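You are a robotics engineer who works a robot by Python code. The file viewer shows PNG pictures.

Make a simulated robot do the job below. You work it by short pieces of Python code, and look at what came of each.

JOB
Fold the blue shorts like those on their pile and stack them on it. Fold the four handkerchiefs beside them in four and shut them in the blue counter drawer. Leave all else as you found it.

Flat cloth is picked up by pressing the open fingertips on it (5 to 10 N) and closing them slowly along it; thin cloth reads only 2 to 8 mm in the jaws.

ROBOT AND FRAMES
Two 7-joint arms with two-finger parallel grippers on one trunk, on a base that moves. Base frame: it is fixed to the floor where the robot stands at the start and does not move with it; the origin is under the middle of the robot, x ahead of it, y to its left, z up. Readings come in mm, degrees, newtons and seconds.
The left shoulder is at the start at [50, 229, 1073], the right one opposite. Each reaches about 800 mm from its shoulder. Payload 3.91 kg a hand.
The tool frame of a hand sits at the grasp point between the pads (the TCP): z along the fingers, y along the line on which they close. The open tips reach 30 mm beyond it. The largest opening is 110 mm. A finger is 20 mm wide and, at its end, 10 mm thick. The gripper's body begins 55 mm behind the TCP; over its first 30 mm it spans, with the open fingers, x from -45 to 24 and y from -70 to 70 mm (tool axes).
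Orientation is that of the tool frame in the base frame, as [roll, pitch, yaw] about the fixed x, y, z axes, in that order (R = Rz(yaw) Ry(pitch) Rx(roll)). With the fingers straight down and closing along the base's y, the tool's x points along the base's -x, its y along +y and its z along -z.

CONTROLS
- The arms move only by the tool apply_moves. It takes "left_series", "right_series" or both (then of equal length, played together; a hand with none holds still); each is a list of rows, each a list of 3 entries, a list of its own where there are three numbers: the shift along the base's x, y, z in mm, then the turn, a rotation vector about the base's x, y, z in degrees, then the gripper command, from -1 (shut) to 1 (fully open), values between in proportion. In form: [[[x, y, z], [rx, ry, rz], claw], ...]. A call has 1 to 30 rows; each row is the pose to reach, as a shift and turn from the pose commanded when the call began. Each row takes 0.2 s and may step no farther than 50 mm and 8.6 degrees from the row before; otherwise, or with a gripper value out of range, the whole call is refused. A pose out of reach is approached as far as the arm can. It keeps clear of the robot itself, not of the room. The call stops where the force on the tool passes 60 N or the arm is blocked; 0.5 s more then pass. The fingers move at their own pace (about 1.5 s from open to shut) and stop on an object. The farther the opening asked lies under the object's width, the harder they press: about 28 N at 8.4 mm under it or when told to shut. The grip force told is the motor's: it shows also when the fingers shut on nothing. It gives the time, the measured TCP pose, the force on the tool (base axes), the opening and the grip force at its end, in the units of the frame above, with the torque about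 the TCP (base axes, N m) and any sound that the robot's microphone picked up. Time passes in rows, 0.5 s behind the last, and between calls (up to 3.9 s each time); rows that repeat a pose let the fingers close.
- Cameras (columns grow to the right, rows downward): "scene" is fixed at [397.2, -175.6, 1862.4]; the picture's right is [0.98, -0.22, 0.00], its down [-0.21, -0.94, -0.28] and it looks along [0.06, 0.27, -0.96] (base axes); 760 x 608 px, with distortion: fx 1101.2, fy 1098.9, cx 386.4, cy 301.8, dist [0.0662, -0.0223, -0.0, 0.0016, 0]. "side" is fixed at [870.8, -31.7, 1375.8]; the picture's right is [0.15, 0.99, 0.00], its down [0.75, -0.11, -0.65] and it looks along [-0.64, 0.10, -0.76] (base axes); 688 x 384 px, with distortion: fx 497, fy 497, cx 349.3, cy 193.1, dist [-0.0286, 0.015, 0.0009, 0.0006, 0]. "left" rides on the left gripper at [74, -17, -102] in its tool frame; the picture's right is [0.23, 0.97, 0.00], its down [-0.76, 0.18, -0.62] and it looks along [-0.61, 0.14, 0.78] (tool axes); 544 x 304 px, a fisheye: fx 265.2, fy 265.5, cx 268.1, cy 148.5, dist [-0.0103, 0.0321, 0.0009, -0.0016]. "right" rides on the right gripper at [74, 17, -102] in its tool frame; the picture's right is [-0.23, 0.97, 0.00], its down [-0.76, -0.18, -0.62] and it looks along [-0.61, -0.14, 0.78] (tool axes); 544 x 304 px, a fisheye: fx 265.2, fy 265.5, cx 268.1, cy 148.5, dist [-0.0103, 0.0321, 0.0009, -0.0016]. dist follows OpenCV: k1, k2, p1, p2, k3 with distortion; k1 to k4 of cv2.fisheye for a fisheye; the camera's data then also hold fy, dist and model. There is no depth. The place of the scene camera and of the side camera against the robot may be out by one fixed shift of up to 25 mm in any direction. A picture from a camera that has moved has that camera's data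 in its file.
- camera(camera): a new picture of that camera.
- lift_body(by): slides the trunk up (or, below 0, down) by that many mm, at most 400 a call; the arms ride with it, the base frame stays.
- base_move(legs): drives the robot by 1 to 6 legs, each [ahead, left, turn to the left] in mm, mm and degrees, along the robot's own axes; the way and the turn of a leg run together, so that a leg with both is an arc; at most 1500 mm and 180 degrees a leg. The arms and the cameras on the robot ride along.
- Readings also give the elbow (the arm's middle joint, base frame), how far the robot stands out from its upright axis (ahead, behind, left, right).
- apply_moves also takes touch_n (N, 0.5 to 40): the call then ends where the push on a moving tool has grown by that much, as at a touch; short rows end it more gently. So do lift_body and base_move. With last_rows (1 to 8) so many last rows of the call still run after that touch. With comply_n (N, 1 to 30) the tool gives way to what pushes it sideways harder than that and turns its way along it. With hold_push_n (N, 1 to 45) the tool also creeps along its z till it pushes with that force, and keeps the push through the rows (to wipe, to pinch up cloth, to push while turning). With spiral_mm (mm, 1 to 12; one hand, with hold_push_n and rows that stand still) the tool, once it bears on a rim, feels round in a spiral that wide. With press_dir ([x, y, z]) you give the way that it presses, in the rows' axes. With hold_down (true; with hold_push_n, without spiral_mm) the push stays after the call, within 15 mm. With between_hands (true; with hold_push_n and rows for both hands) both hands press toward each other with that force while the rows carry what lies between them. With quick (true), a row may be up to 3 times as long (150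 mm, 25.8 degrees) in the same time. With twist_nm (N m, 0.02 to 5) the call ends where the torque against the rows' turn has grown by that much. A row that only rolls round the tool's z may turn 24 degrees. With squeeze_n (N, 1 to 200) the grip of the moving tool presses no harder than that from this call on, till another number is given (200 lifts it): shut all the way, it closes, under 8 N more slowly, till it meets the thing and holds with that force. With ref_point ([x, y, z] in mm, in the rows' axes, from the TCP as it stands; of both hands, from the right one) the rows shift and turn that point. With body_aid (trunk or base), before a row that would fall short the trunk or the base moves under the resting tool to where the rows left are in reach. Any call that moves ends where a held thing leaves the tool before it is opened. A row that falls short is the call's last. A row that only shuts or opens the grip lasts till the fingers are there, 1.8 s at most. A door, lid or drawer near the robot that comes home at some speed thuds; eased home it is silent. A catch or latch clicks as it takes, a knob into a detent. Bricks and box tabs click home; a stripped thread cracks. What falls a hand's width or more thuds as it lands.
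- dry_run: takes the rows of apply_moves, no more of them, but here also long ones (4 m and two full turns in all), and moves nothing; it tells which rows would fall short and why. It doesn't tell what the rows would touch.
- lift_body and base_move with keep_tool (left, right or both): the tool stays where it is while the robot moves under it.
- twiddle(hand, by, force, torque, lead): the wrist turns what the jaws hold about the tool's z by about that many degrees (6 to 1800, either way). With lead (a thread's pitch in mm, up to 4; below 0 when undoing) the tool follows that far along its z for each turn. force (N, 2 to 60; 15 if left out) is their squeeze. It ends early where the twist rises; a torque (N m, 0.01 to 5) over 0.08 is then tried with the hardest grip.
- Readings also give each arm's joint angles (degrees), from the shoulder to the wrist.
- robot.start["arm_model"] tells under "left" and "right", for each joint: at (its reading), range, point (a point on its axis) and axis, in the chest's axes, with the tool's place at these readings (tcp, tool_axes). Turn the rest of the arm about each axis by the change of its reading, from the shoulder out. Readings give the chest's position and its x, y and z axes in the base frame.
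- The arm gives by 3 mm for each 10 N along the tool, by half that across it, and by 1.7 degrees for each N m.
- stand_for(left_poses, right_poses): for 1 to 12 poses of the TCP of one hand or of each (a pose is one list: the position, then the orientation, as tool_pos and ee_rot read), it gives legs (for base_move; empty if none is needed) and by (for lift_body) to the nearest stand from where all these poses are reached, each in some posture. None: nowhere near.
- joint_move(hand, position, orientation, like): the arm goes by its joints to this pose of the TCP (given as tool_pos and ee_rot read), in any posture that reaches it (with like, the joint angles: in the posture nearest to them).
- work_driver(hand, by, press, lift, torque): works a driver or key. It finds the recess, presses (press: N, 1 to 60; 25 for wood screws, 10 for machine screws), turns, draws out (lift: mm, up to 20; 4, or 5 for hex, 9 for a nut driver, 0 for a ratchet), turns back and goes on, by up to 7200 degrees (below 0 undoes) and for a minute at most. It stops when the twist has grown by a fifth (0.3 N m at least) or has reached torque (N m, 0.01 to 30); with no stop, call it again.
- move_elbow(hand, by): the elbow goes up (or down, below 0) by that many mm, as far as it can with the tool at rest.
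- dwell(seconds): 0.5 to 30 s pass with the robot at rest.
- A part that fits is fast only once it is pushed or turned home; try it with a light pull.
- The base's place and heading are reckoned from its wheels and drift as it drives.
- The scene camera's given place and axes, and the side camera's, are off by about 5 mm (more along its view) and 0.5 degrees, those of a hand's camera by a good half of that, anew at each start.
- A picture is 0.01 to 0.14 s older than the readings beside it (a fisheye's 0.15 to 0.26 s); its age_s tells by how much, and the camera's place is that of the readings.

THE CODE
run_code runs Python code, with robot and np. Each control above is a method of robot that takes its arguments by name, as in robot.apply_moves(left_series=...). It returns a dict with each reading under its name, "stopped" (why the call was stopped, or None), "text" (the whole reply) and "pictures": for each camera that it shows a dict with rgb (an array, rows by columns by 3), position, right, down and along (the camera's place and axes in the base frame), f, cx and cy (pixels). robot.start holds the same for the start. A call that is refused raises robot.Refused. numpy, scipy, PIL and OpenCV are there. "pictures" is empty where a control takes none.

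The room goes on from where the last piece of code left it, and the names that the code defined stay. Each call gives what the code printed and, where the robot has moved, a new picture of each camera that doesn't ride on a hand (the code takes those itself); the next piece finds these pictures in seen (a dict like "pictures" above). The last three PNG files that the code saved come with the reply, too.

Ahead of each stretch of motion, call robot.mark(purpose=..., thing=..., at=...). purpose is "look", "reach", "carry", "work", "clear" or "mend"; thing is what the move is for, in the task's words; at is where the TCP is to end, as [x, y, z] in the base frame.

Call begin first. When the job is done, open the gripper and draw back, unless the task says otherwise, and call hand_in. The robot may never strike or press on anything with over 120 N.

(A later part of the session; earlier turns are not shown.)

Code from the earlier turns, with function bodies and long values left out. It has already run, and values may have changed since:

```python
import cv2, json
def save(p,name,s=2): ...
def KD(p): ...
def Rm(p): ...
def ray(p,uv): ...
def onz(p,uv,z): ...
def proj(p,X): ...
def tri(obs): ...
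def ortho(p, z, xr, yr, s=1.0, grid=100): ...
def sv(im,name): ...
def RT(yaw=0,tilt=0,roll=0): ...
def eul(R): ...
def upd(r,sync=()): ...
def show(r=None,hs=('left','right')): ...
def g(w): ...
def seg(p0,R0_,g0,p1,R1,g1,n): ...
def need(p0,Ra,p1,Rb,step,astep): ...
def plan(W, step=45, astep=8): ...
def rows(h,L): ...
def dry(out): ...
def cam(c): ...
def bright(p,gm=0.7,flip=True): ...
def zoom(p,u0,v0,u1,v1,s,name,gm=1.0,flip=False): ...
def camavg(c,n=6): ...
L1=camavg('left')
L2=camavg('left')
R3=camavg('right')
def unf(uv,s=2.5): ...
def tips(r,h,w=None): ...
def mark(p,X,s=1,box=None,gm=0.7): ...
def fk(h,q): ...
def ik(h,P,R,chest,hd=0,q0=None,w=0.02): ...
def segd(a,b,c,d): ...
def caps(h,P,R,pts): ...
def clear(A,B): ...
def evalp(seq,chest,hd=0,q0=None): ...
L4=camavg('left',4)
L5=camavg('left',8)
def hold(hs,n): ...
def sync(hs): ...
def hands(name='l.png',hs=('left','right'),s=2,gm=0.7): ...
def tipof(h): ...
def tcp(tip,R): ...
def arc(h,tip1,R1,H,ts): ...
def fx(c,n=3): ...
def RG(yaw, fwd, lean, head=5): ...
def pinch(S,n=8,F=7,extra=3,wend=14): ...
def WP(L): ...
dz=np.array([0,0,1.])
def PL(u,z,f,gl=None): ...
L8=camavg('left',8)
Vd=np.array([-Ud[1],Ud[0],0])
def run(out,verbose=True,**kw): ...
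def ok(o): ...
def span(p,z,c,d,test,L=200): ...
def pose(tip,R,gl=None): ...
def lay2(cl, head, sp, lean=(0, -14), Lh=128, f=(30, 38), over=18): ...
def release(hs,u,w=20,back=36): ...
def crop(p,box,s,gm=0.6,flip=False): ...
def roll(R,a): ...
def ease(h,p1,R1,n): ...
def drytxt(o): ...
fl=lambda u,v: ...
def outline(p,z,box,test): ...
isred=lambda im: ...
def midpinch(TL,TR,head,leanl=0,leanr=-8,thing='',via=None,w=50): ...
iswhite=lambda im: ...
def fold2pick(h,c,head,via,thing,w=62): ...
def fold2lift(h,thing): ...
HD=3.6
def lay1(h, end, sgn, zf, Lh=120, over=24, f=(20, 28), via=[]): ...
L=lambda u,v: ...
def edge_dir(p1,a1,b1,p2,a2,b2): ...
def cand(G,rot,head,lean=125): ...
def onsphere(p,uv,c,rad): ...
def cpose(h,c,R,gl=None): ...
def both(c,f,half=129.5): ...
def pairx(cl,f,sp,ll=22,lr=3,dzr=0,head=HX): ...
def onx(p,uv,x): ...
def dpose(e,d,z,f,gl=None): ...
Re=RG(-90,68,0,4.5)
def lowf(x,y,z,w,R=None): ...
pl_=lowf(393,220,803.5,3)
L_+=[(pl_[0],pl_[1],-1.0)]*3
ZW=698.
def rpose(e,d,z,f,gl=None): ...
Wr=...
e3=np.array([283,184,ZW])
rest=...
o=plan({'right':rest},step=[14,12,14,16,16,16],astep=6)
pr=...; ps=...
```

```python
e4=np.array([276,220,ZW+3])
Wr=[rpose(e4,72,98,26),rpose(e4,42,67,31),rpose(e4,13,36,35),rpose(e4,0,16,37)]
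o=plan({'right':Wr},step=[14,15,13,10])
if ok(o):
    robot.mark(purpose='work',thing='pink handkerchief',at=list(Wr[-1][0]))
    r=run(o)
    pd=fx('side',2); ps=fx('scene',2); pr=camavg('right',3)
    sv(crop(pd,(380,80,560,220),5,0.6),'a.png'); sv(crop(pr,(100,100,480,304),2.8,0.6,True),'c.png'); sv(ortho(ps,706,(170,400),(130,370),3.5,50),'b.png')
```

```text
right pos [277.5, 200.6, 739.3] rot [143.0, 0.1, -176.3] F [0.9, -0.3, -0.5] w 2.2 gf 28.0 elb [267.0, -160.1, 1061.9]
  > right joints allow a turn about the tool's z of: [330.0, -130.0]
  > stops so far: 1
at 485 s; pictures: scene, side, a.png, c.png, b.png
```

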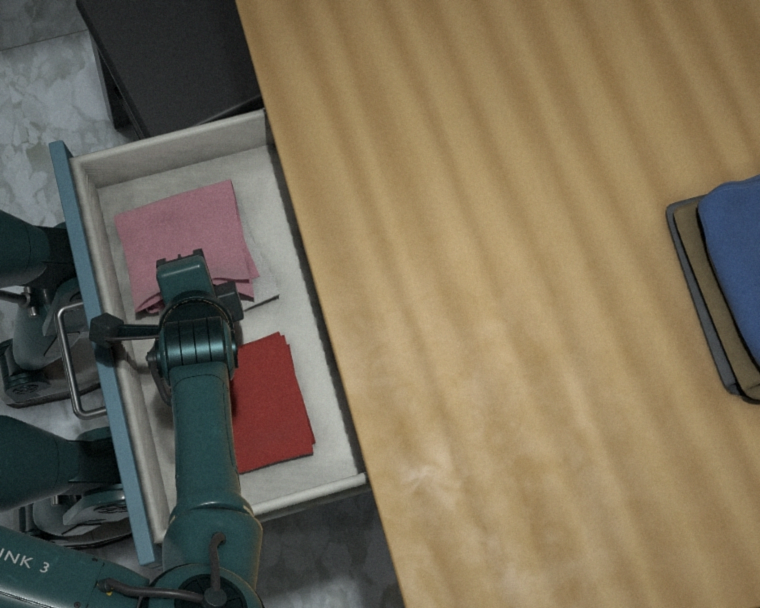

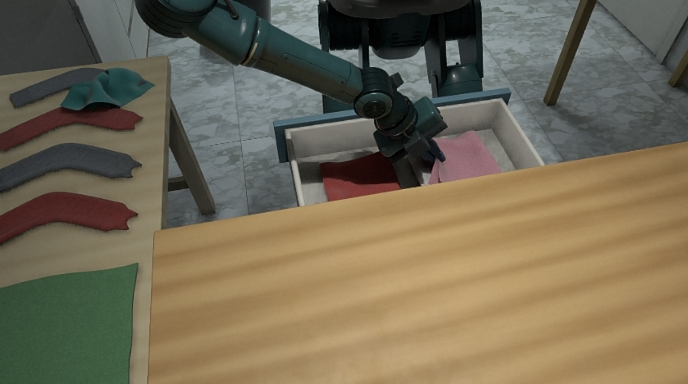

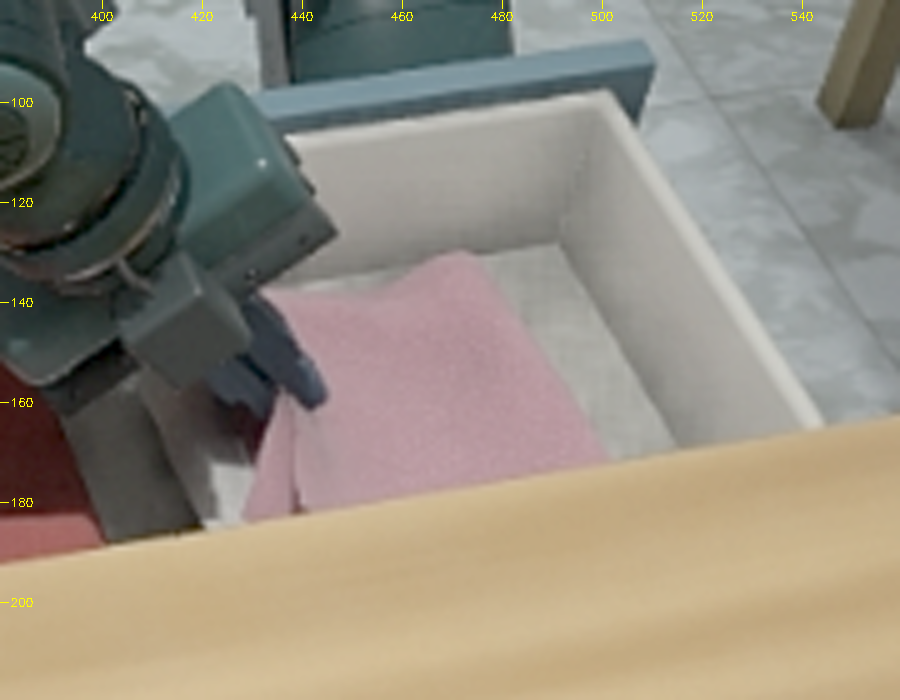

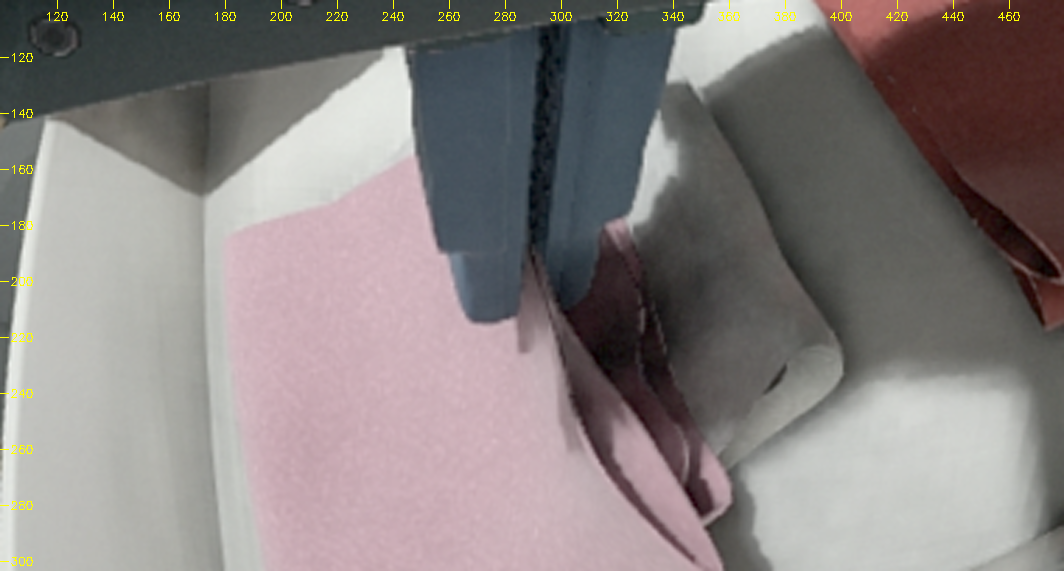

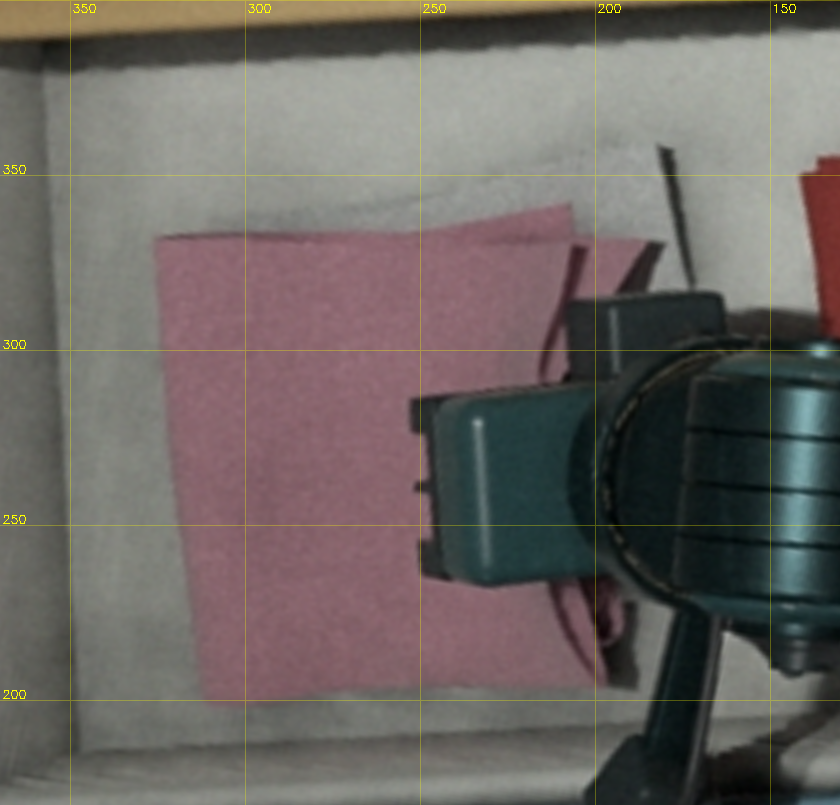

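```python
robot.mark(purpose='clear',thing='pink handkerchief',at=[300,100,900])
r=run(release(('right',),Vd,w=14,back=27),verbose=False)
o=plan({'right':[pose((282,165,790),RT(HD,0,30),g(30)),pose((330,20,930),RT(0,0,5),g(30))]},step=[25,40])
if ok(o): r=run(o)
ps=fx('scene',3); sv(ortho(ps,700,(170,420),(-60,380),2.4,50),'b.png')
S=robot.start['pictures']; print(S.keys())
sv(cv2.resize(np.hstack([bright(S['scene'],0.8,False)]),None,fx=1.4,fy=1.4,interpolation=cv2.INTER_CUBIC),'a.png')
save(np.vstack([bright(S[k],0.7,k!='side')[:, :544] if k!='side' else cv2.resize(bright(S[k],0.8,False),(544,304)) for k in S if k!='scene']),'c.png',2)
```

```text
right pos [330.1, 16.5, 958.6] rot [175.2, 0.0, 179.9] F [0.1, -0.1, -0.2] w 30.2 gf 0.1 elb [177.0, -248.0, 1220.0]
  > right joints allow a turn about the tool's z of: [290.0, -50.0]
  > stops so far: 1
dict_keys(['scene', 'right', 'left', 'side'])
at 489 s; pictures: scene, side, b.png, a.png, c.png
```

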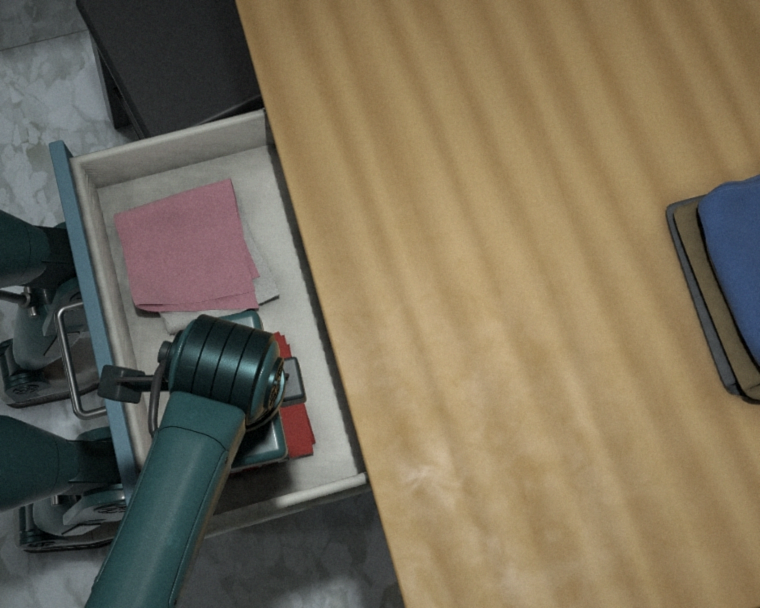

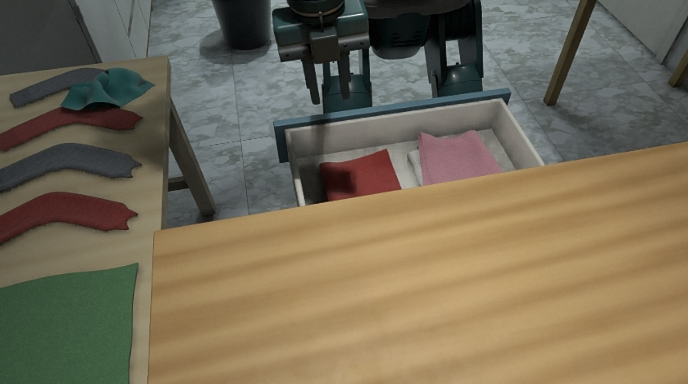

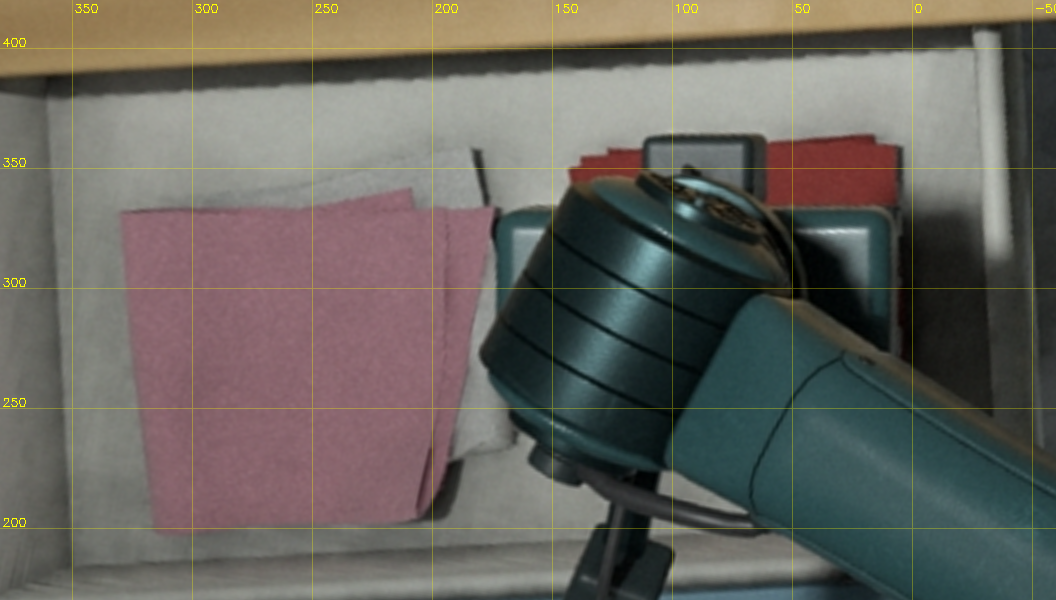

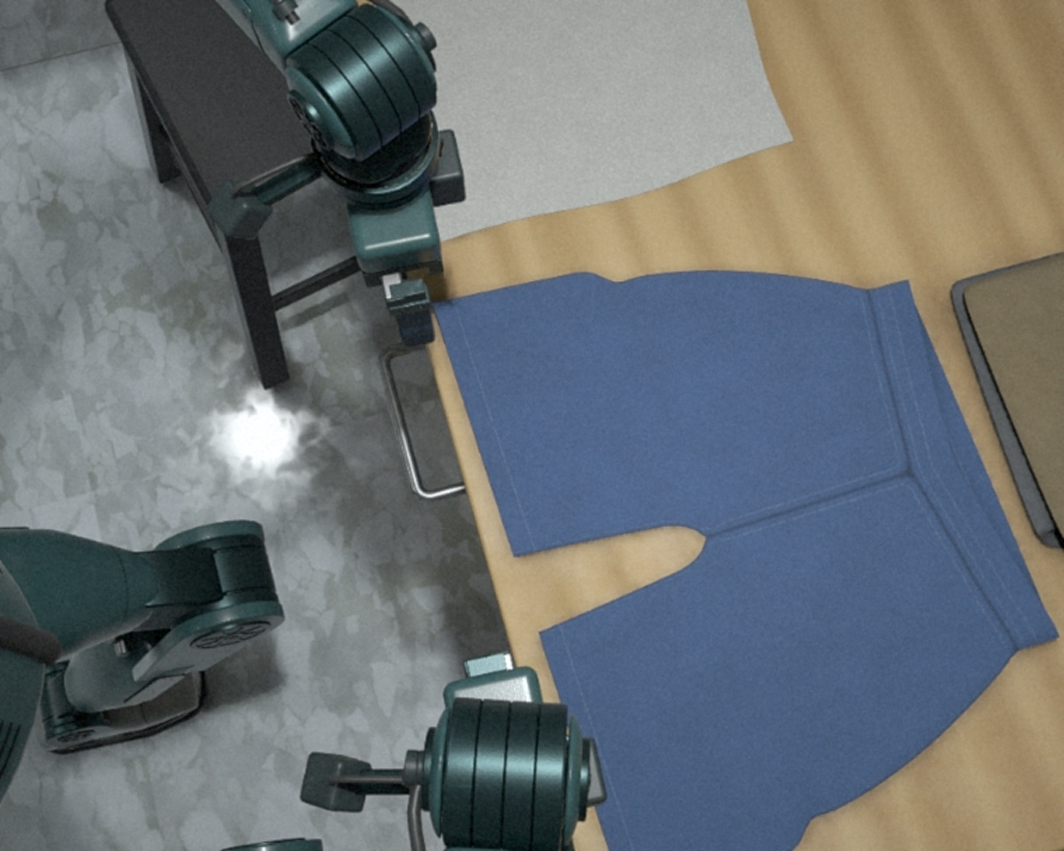

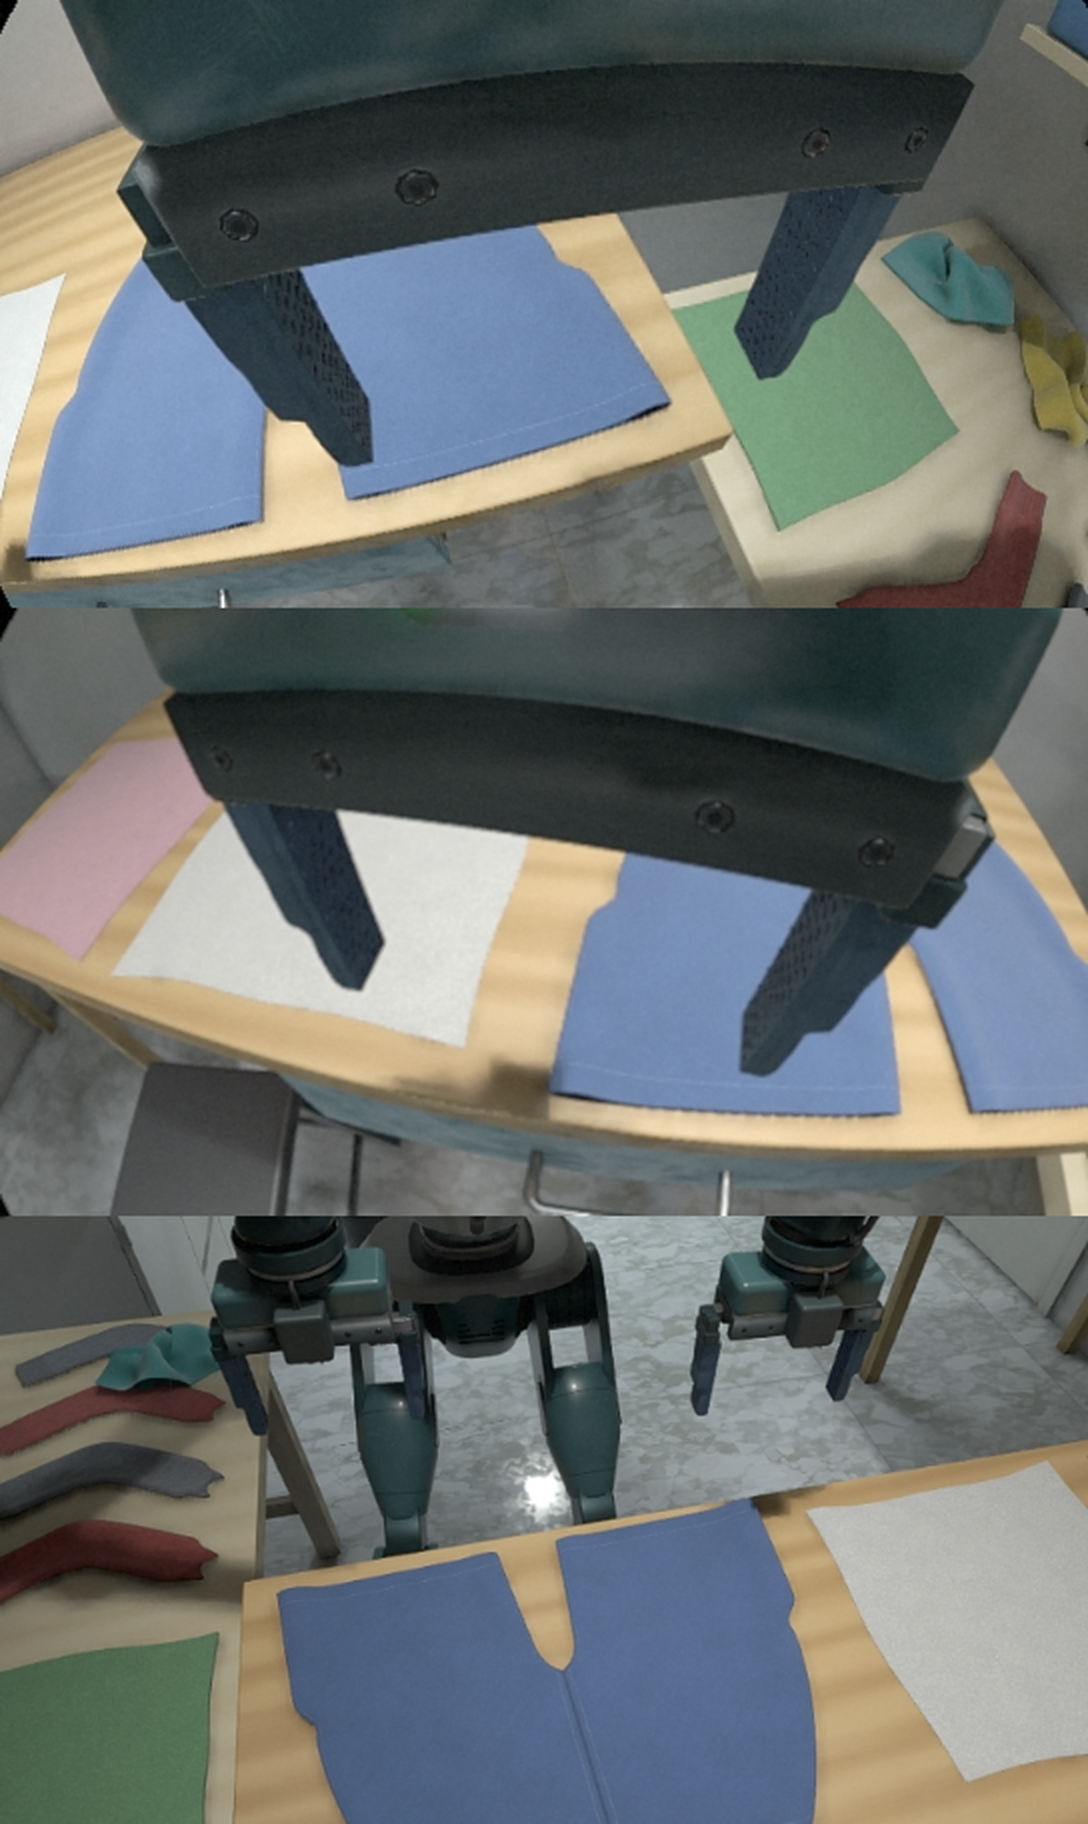

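```python
found=[]
def walk(n,x,dep=0):
    if isinstance(x,dict):
        if 'rgb' in x and 'position' in x: found.append((n,x)); return
        if dep<2:
            for k,v in x.items(): walk(f'{n}[{k}]',v,dep+1)
    elif isinstance(x,(list,tuple)) and dep<2 and len(x)<30:
        for i,v in enumerate(x): walk(f'{n}[{i}]',v,dep+1)
for k,v in list(globals().items()):
    if not k.startswith('_') and k!='found': walk(k,v)
for n,x in found: print(n,np.asarray(x['rgb']).shape,np.round(x['position']),np.round(x['along'],2))
import os,glob; print(os.getcwd(),sorted(glob.glob('*.png')))
H=hands('c.png',s=2)
```

```text
seen[scene] (608, 760, 3) [ 397. -176. 1862.] [ 0.06  0.27 -0.96]
seen[side] (384, 688, 3) [ 871.  -32. 1376.] [-0.64  0.1  -0.76]
P[scene] (608, 760, 3) [ 397. -176. 1862.] [ 0.06  0.27 -0.96]
P[side] (384, 688, 3) [ 871.  -32. 1376.] [-0.64  0.1  -0.76]
P[left] (304, 544, 3) [ 321.  205. 1049.] [ 0.6   0.15 -0.78]
P[right] (304, 544, 3) [ 323. -117. 1084.] [ 0.61 -0.14 -0.78]
S0[scene] (608, 760, 3) [ 397. -176. 1862.] [ 0.06  0.27 -0.96]
S0[side] (384, 688, 3) [ 871.  -32. 1376.] [-0.64  0.1  -0.76]
S0[left] (304, 544, 3) [ 321.  205. 1049.] [ 0.6   0.15 -0.78]
S0[right] (304, 544, 3) [ 323. -117. 1084.] [ 0.61 -0.14 -0.78]
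L1 (304, 544, 3) [ 373.  451. 1281.] [ 0.78  0.14 -0.6 ]
L2 (304, 544, 3) [ 409.  425. 1275.] [-0.08  0.76 -0.64]
L3 (304, 544, 3) [ 428.  424. 1277.] [-0.22  0.91 -0.34]
R3 (304, 544, 3) [ 360. -276. 1269.] [-0.25 -0.61 -0.75]
SC (608, 760, 3) [ 397. -176. 1862.] [ 0.06  0.27 -0.96]
SD (384, 688, 3) [ 871.  -32. 1376.] [-0.64  0.1  -0.76]
L4 (304, 544, 3) [ 616.  482. 1278.] [-0.22  0.91 -0.34]
L5 (304, 544, 3) [ 695.  474. 1081.] [ 0.21  0.69 -0.69]
L6 (304, 544, 3) [624. 110. 929.] [ 0.84  0.22 -0.5 ]
R6 (304, 544, 3) [371. 210. 965.] [ 0.57 -0.09 -0.81]
H[left] (304, 544, 3) [ 536.  614. 1104.] [-0.34 -0.58 -0.74]
H[right] (304, 544, 3) [233. 282. 857.] [ 0.72 -0.55 -0.43]
SC2 (608, 760, 3) [ 397. -176. 1862.] [ 0.06  0.27 -0.96]
SD2 (384, 688, 3) [ 871.  -32. 1376.] [-0.64  0.1  -0.76]
SC3 (608, 760, 3) [ 397. -176. 1850.] [ 0.06  0.27 -0.96]
L7 (304, 544, 3) [ 596.  181. 1029.] [ 0.84  0.14 -0.53]
SC4 (608, 760, 3) [ 397. -176. 1850.] [ 0.06  0.27 -0.96]
R1c (304, 544, 3) [ 499.   -3. 1239.] [ 0.73 -0.14 -0.67]
L8 (304, 544, 3) [ 658.  575. 1006.] [ 0.62  0.52 -0.59]
R9 (304, 544, 3) [ 157.  -35. 1114.] [ 0.67 -0.14 -0.73]
L9 (304, 544, 3) [136. 354. 889.] [ 0.94 -0.22 -0.27]
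L10 (304, 544, 3) [200. 241. 843.] [ 0.69 -0.56 -0.46]
SCn (608, 760, 3) [ 397. -176. 1850.] [ 0.06  0.27 -0.96]
SDn (384, 688, 3) [ 871.  -39. 1362.] [-0.64  0.1  -0.76]
Rn (304, 544, 3) [ 527.  105. 1315.] [ 0.42 -0.3  -0.85]
SDa (384, 688, 3) [ 871.  -39. 1362.] [-0.64  0.1  -0.76]
SCa (608, 760, 3) [ 397. -176. 1850.] [ 0.06  0.27 -0.96]
Ln (304, 544, 3) [451. 250. 975.] [ 0.73 -0.66  0.17]
SCw (608, 760, 3) [ 397. -176. 1850.] [ 0.06  0.27 -0.96]
SDw (384, 688, 3) [ 871.  -39. 1362.] [-0.64  0.1  -0.76]
ps (608, 760, 3) [ 397. -176. 1850.] [ 0.06  0.27 -0.96]
pd (384, 688, 3) [ 871.  -39. 1362.] [-0.64  0.1  -0.76]
pr (304, 544, 3) [207. 148. 832.] [ 0.58  0.4  -0.71]
pl (304, 544, 3) [ 494.  662. 1016.] [ 0.18 -0.6  -0.78]
S[scene] (608, 760, 3) [ 397. -176. 1862.] [ 0.06  0.27 -0.96]
S[right] (304, 544, 3) [ 323. -117. 1084.] [ 0.61 -0.14 -0.78]
S[left] (304, 544, 3) [ 321.  205. 1049.] [ 0.6   0.15 -0.78]
S[side] (384, 688, 3) [ 871.  -32. 1376.] [-0.64  0.1  -0.76]
/workdir/runs/start0 ['a.png', 'b.png', 'c.png', 'l.png', 'r.png', 'scene.png', 'side.png']
at 489 s; pictures: c.png
```

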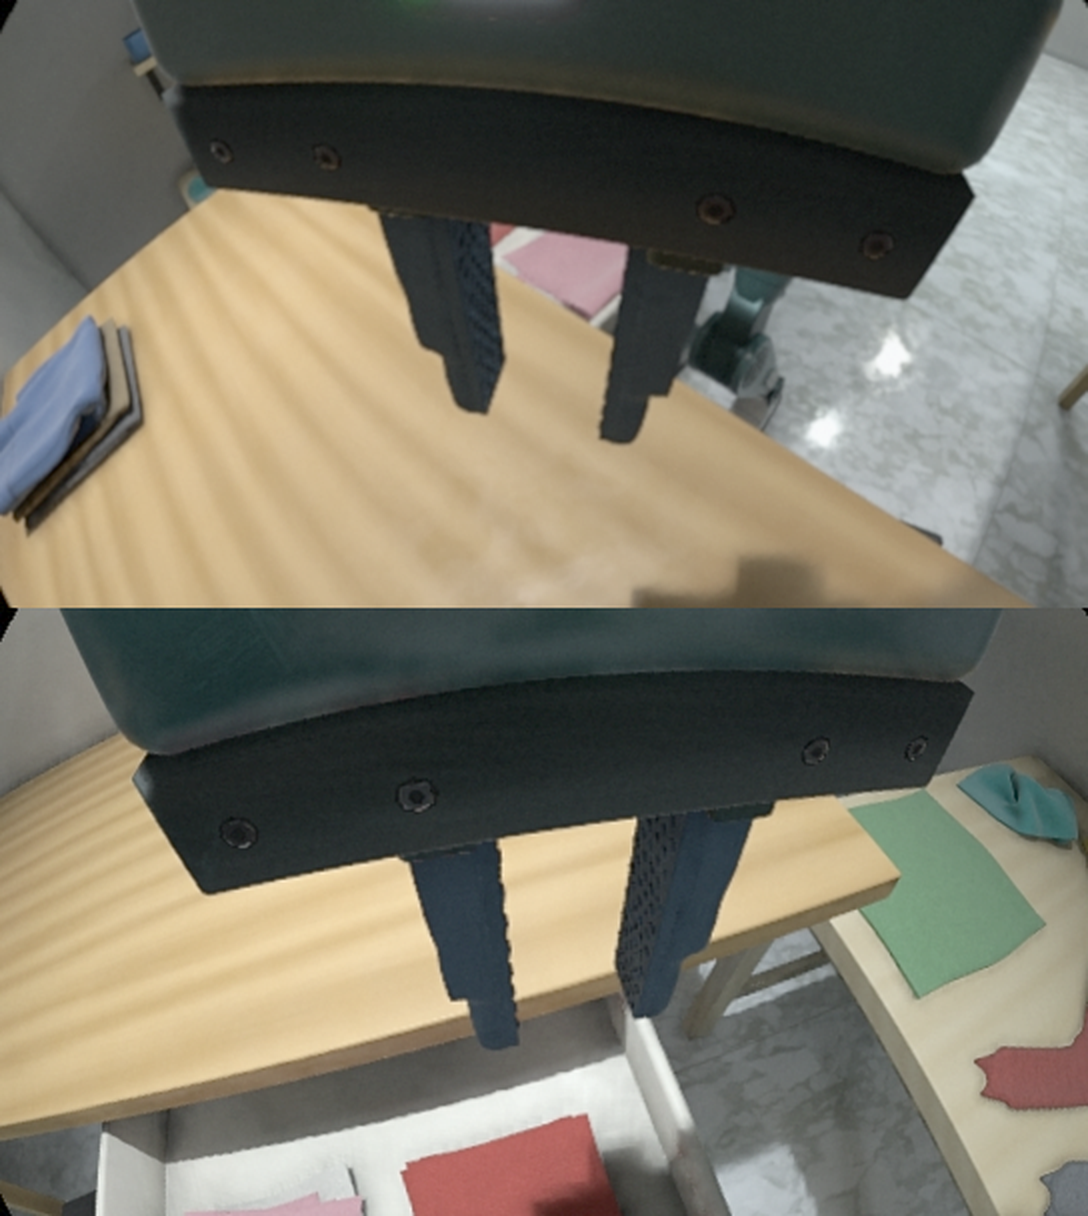

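```python
save(np.vstack([bright(L1,0.8),bright(L5,0.8)]),'a.png',2); save(np.vstack([bright(L2,0.8),bright(L4,0.8)]),'b.png',2); save(np.vstack([bright(L8,0.8),bright(R3,0.8)]),'c.png',2)
```

```text
at 489 s; pictures: a.png, b.png, c.png
```

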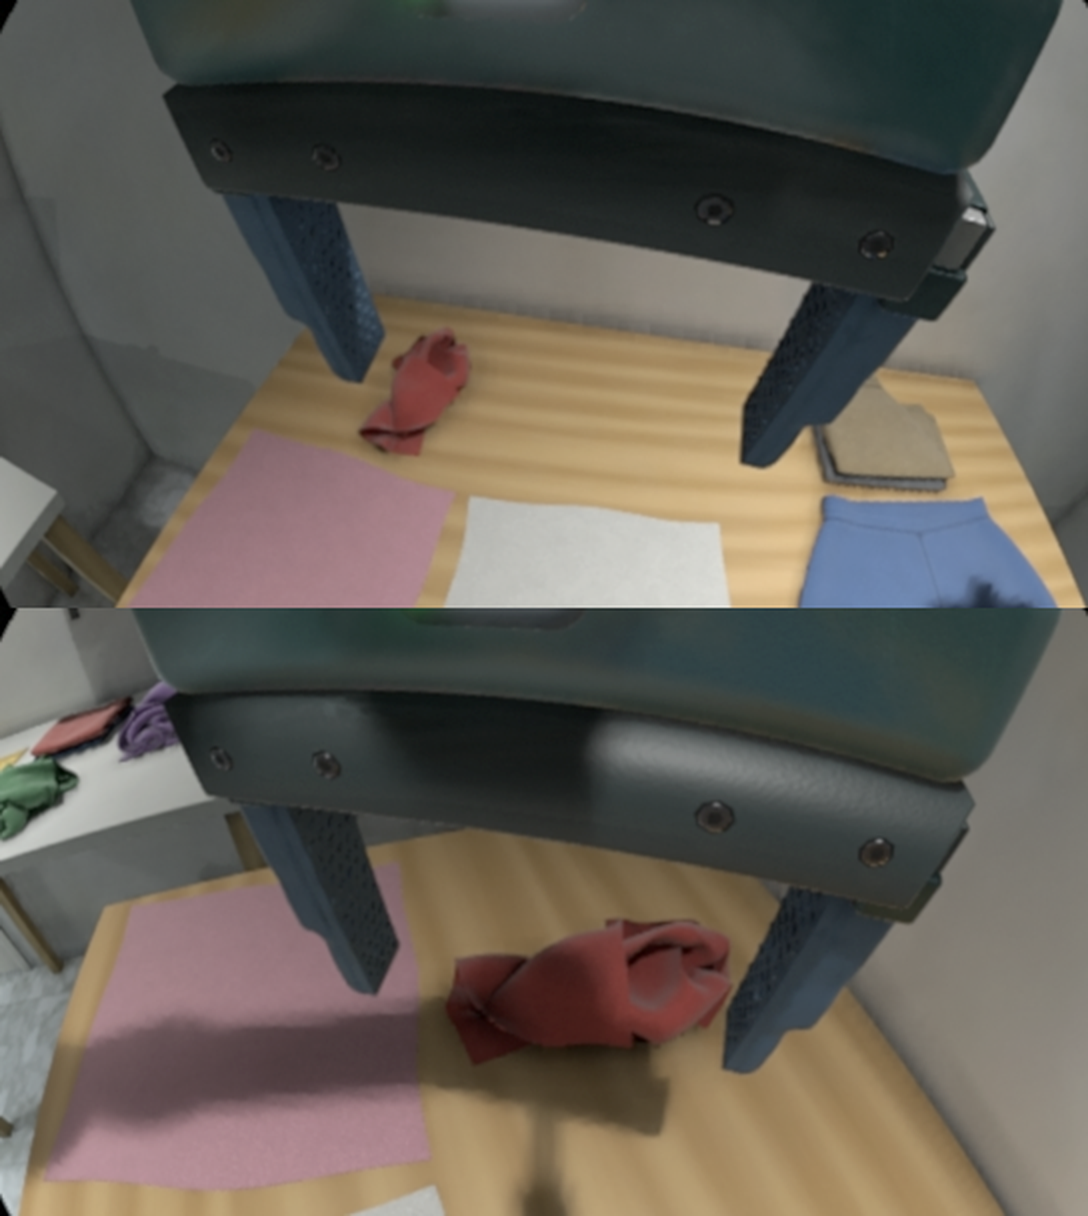

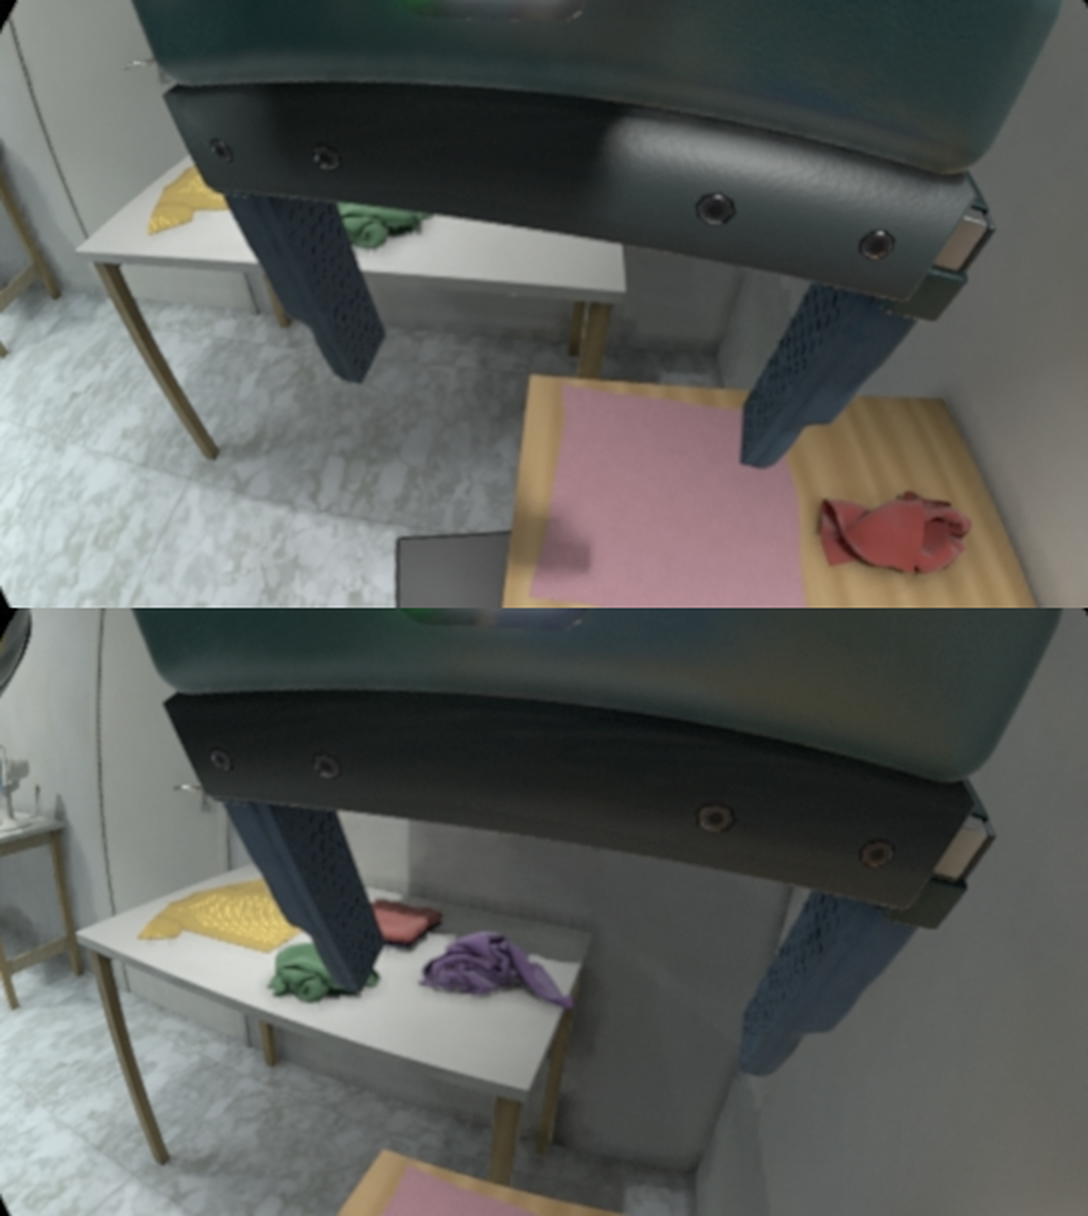

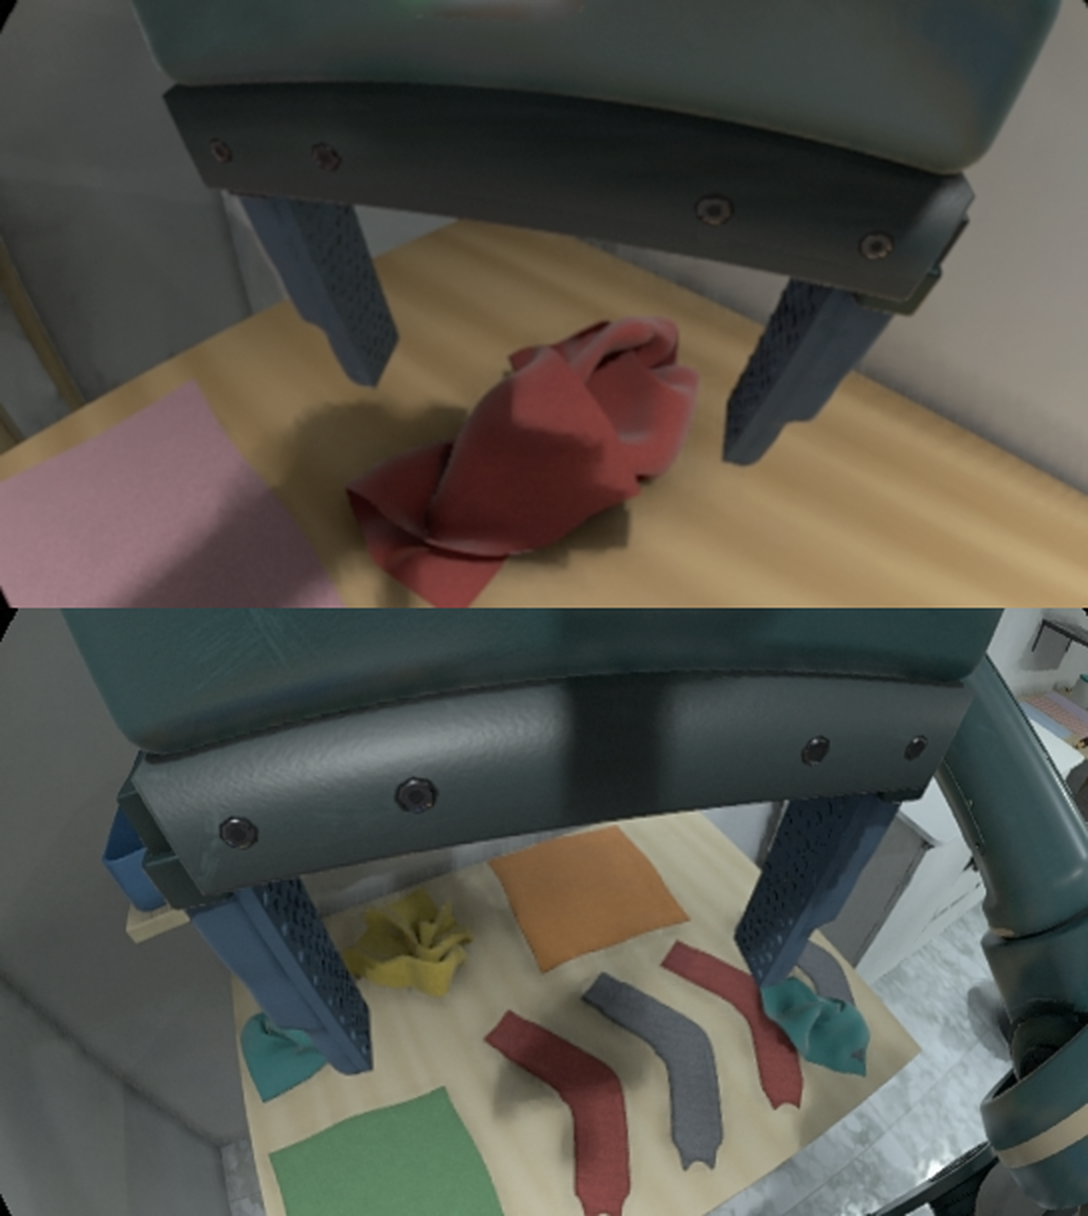

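```python
import inspect
ps=fx('scene',6); pd=fx('side',6)
from PIL import Image
Image.fromarray(np.clip(ps['rgb'],0,255).astype(np.uint8)).resize((1520,1216),Image.LANCZOS).save('scene_now.png')
Image.fromarray(np.clip(pd['rgb'],0,255).astype(np.uint8)).resize((1376,768),Image.LANCZOS).save('side_now.png')
```

```text
at 489 s; pictures: scene_now.png, side_now.png
```

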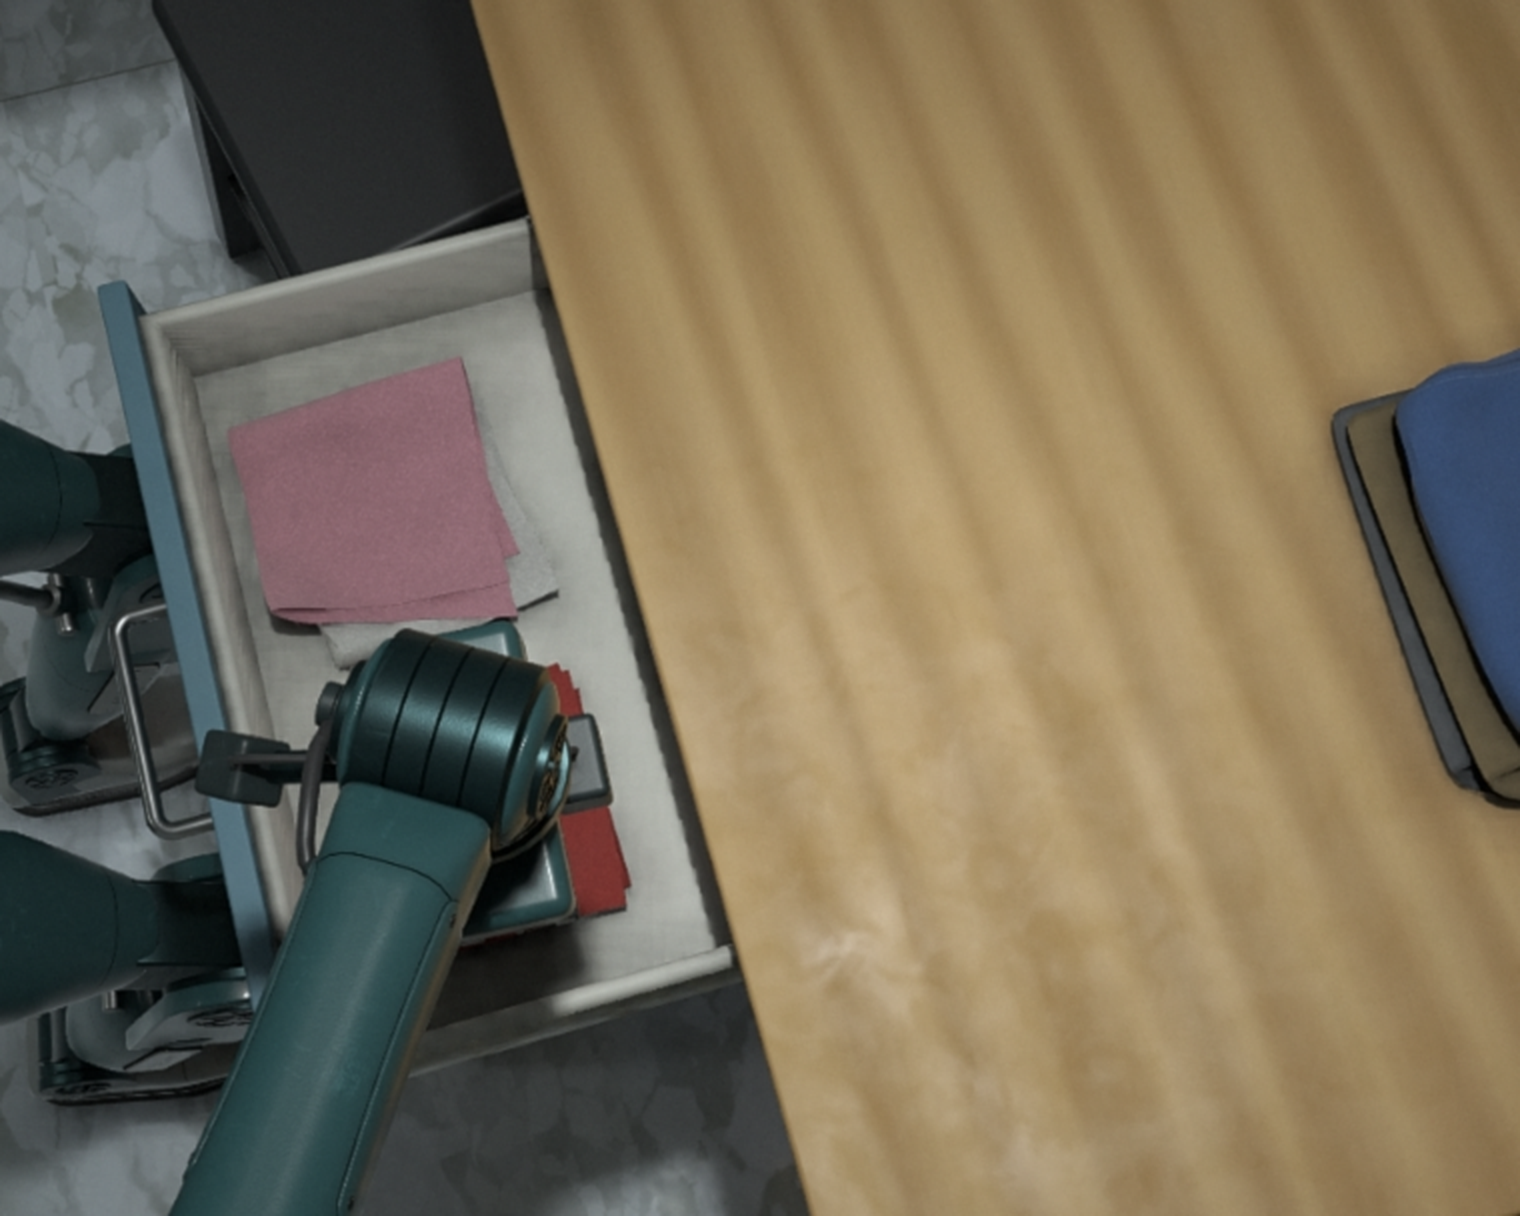

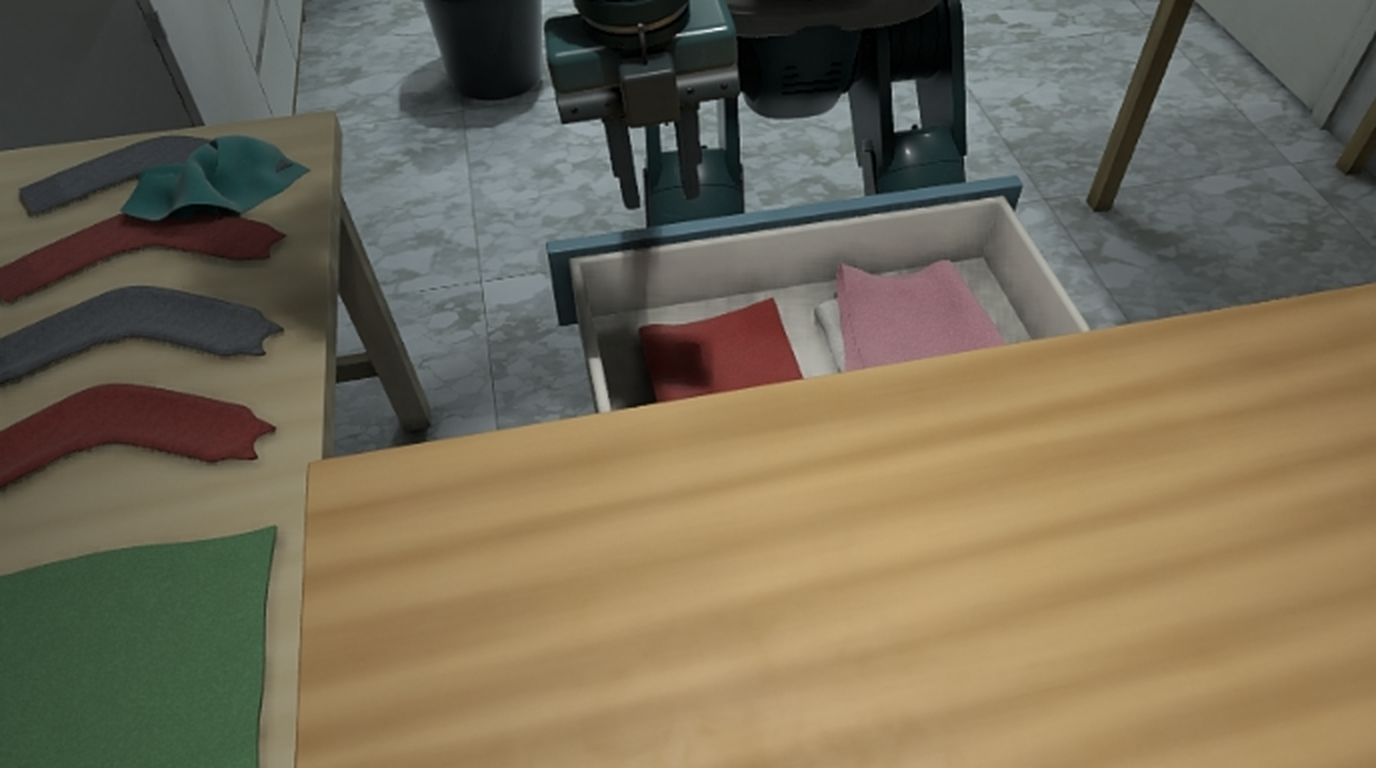

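```python
import os,glob
print(sorted(glob.glob('*.png')))
P=robot.start['pictures']
print(P.keys())
Image.fromarray(P['scene']['rgb']).resize((1520,1216),Image.LANCZOS).save('st_scene.png')
Image.fromarray(P['side']['rgb']).resize((1376,768),Image.LANCZOS).save('st_side.png')
a=np.vstack([P['left']['rgb'],P['right']['rgb']])
Image.fromarray(a).resize((1088,1216),Image.LANCZOS).save('st_hands.png')
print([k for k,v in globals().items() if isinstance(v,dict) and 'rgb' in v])
```

```text
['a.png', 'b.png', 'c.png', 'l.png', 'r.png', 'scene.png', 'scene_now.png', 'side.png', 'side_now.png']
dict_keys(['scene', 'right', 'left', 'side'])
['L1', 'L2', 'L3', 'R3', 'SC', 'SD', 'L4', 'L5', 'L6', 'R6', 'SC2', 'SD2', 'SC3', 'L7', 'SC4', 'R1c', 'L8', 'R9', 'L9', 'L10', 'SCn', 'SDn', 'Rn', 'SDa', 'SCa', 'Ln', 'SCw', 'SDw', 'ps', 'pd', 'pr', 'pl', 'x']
at 489 s; pictures: st_scene.png, st_side.png, st_hands.png
```

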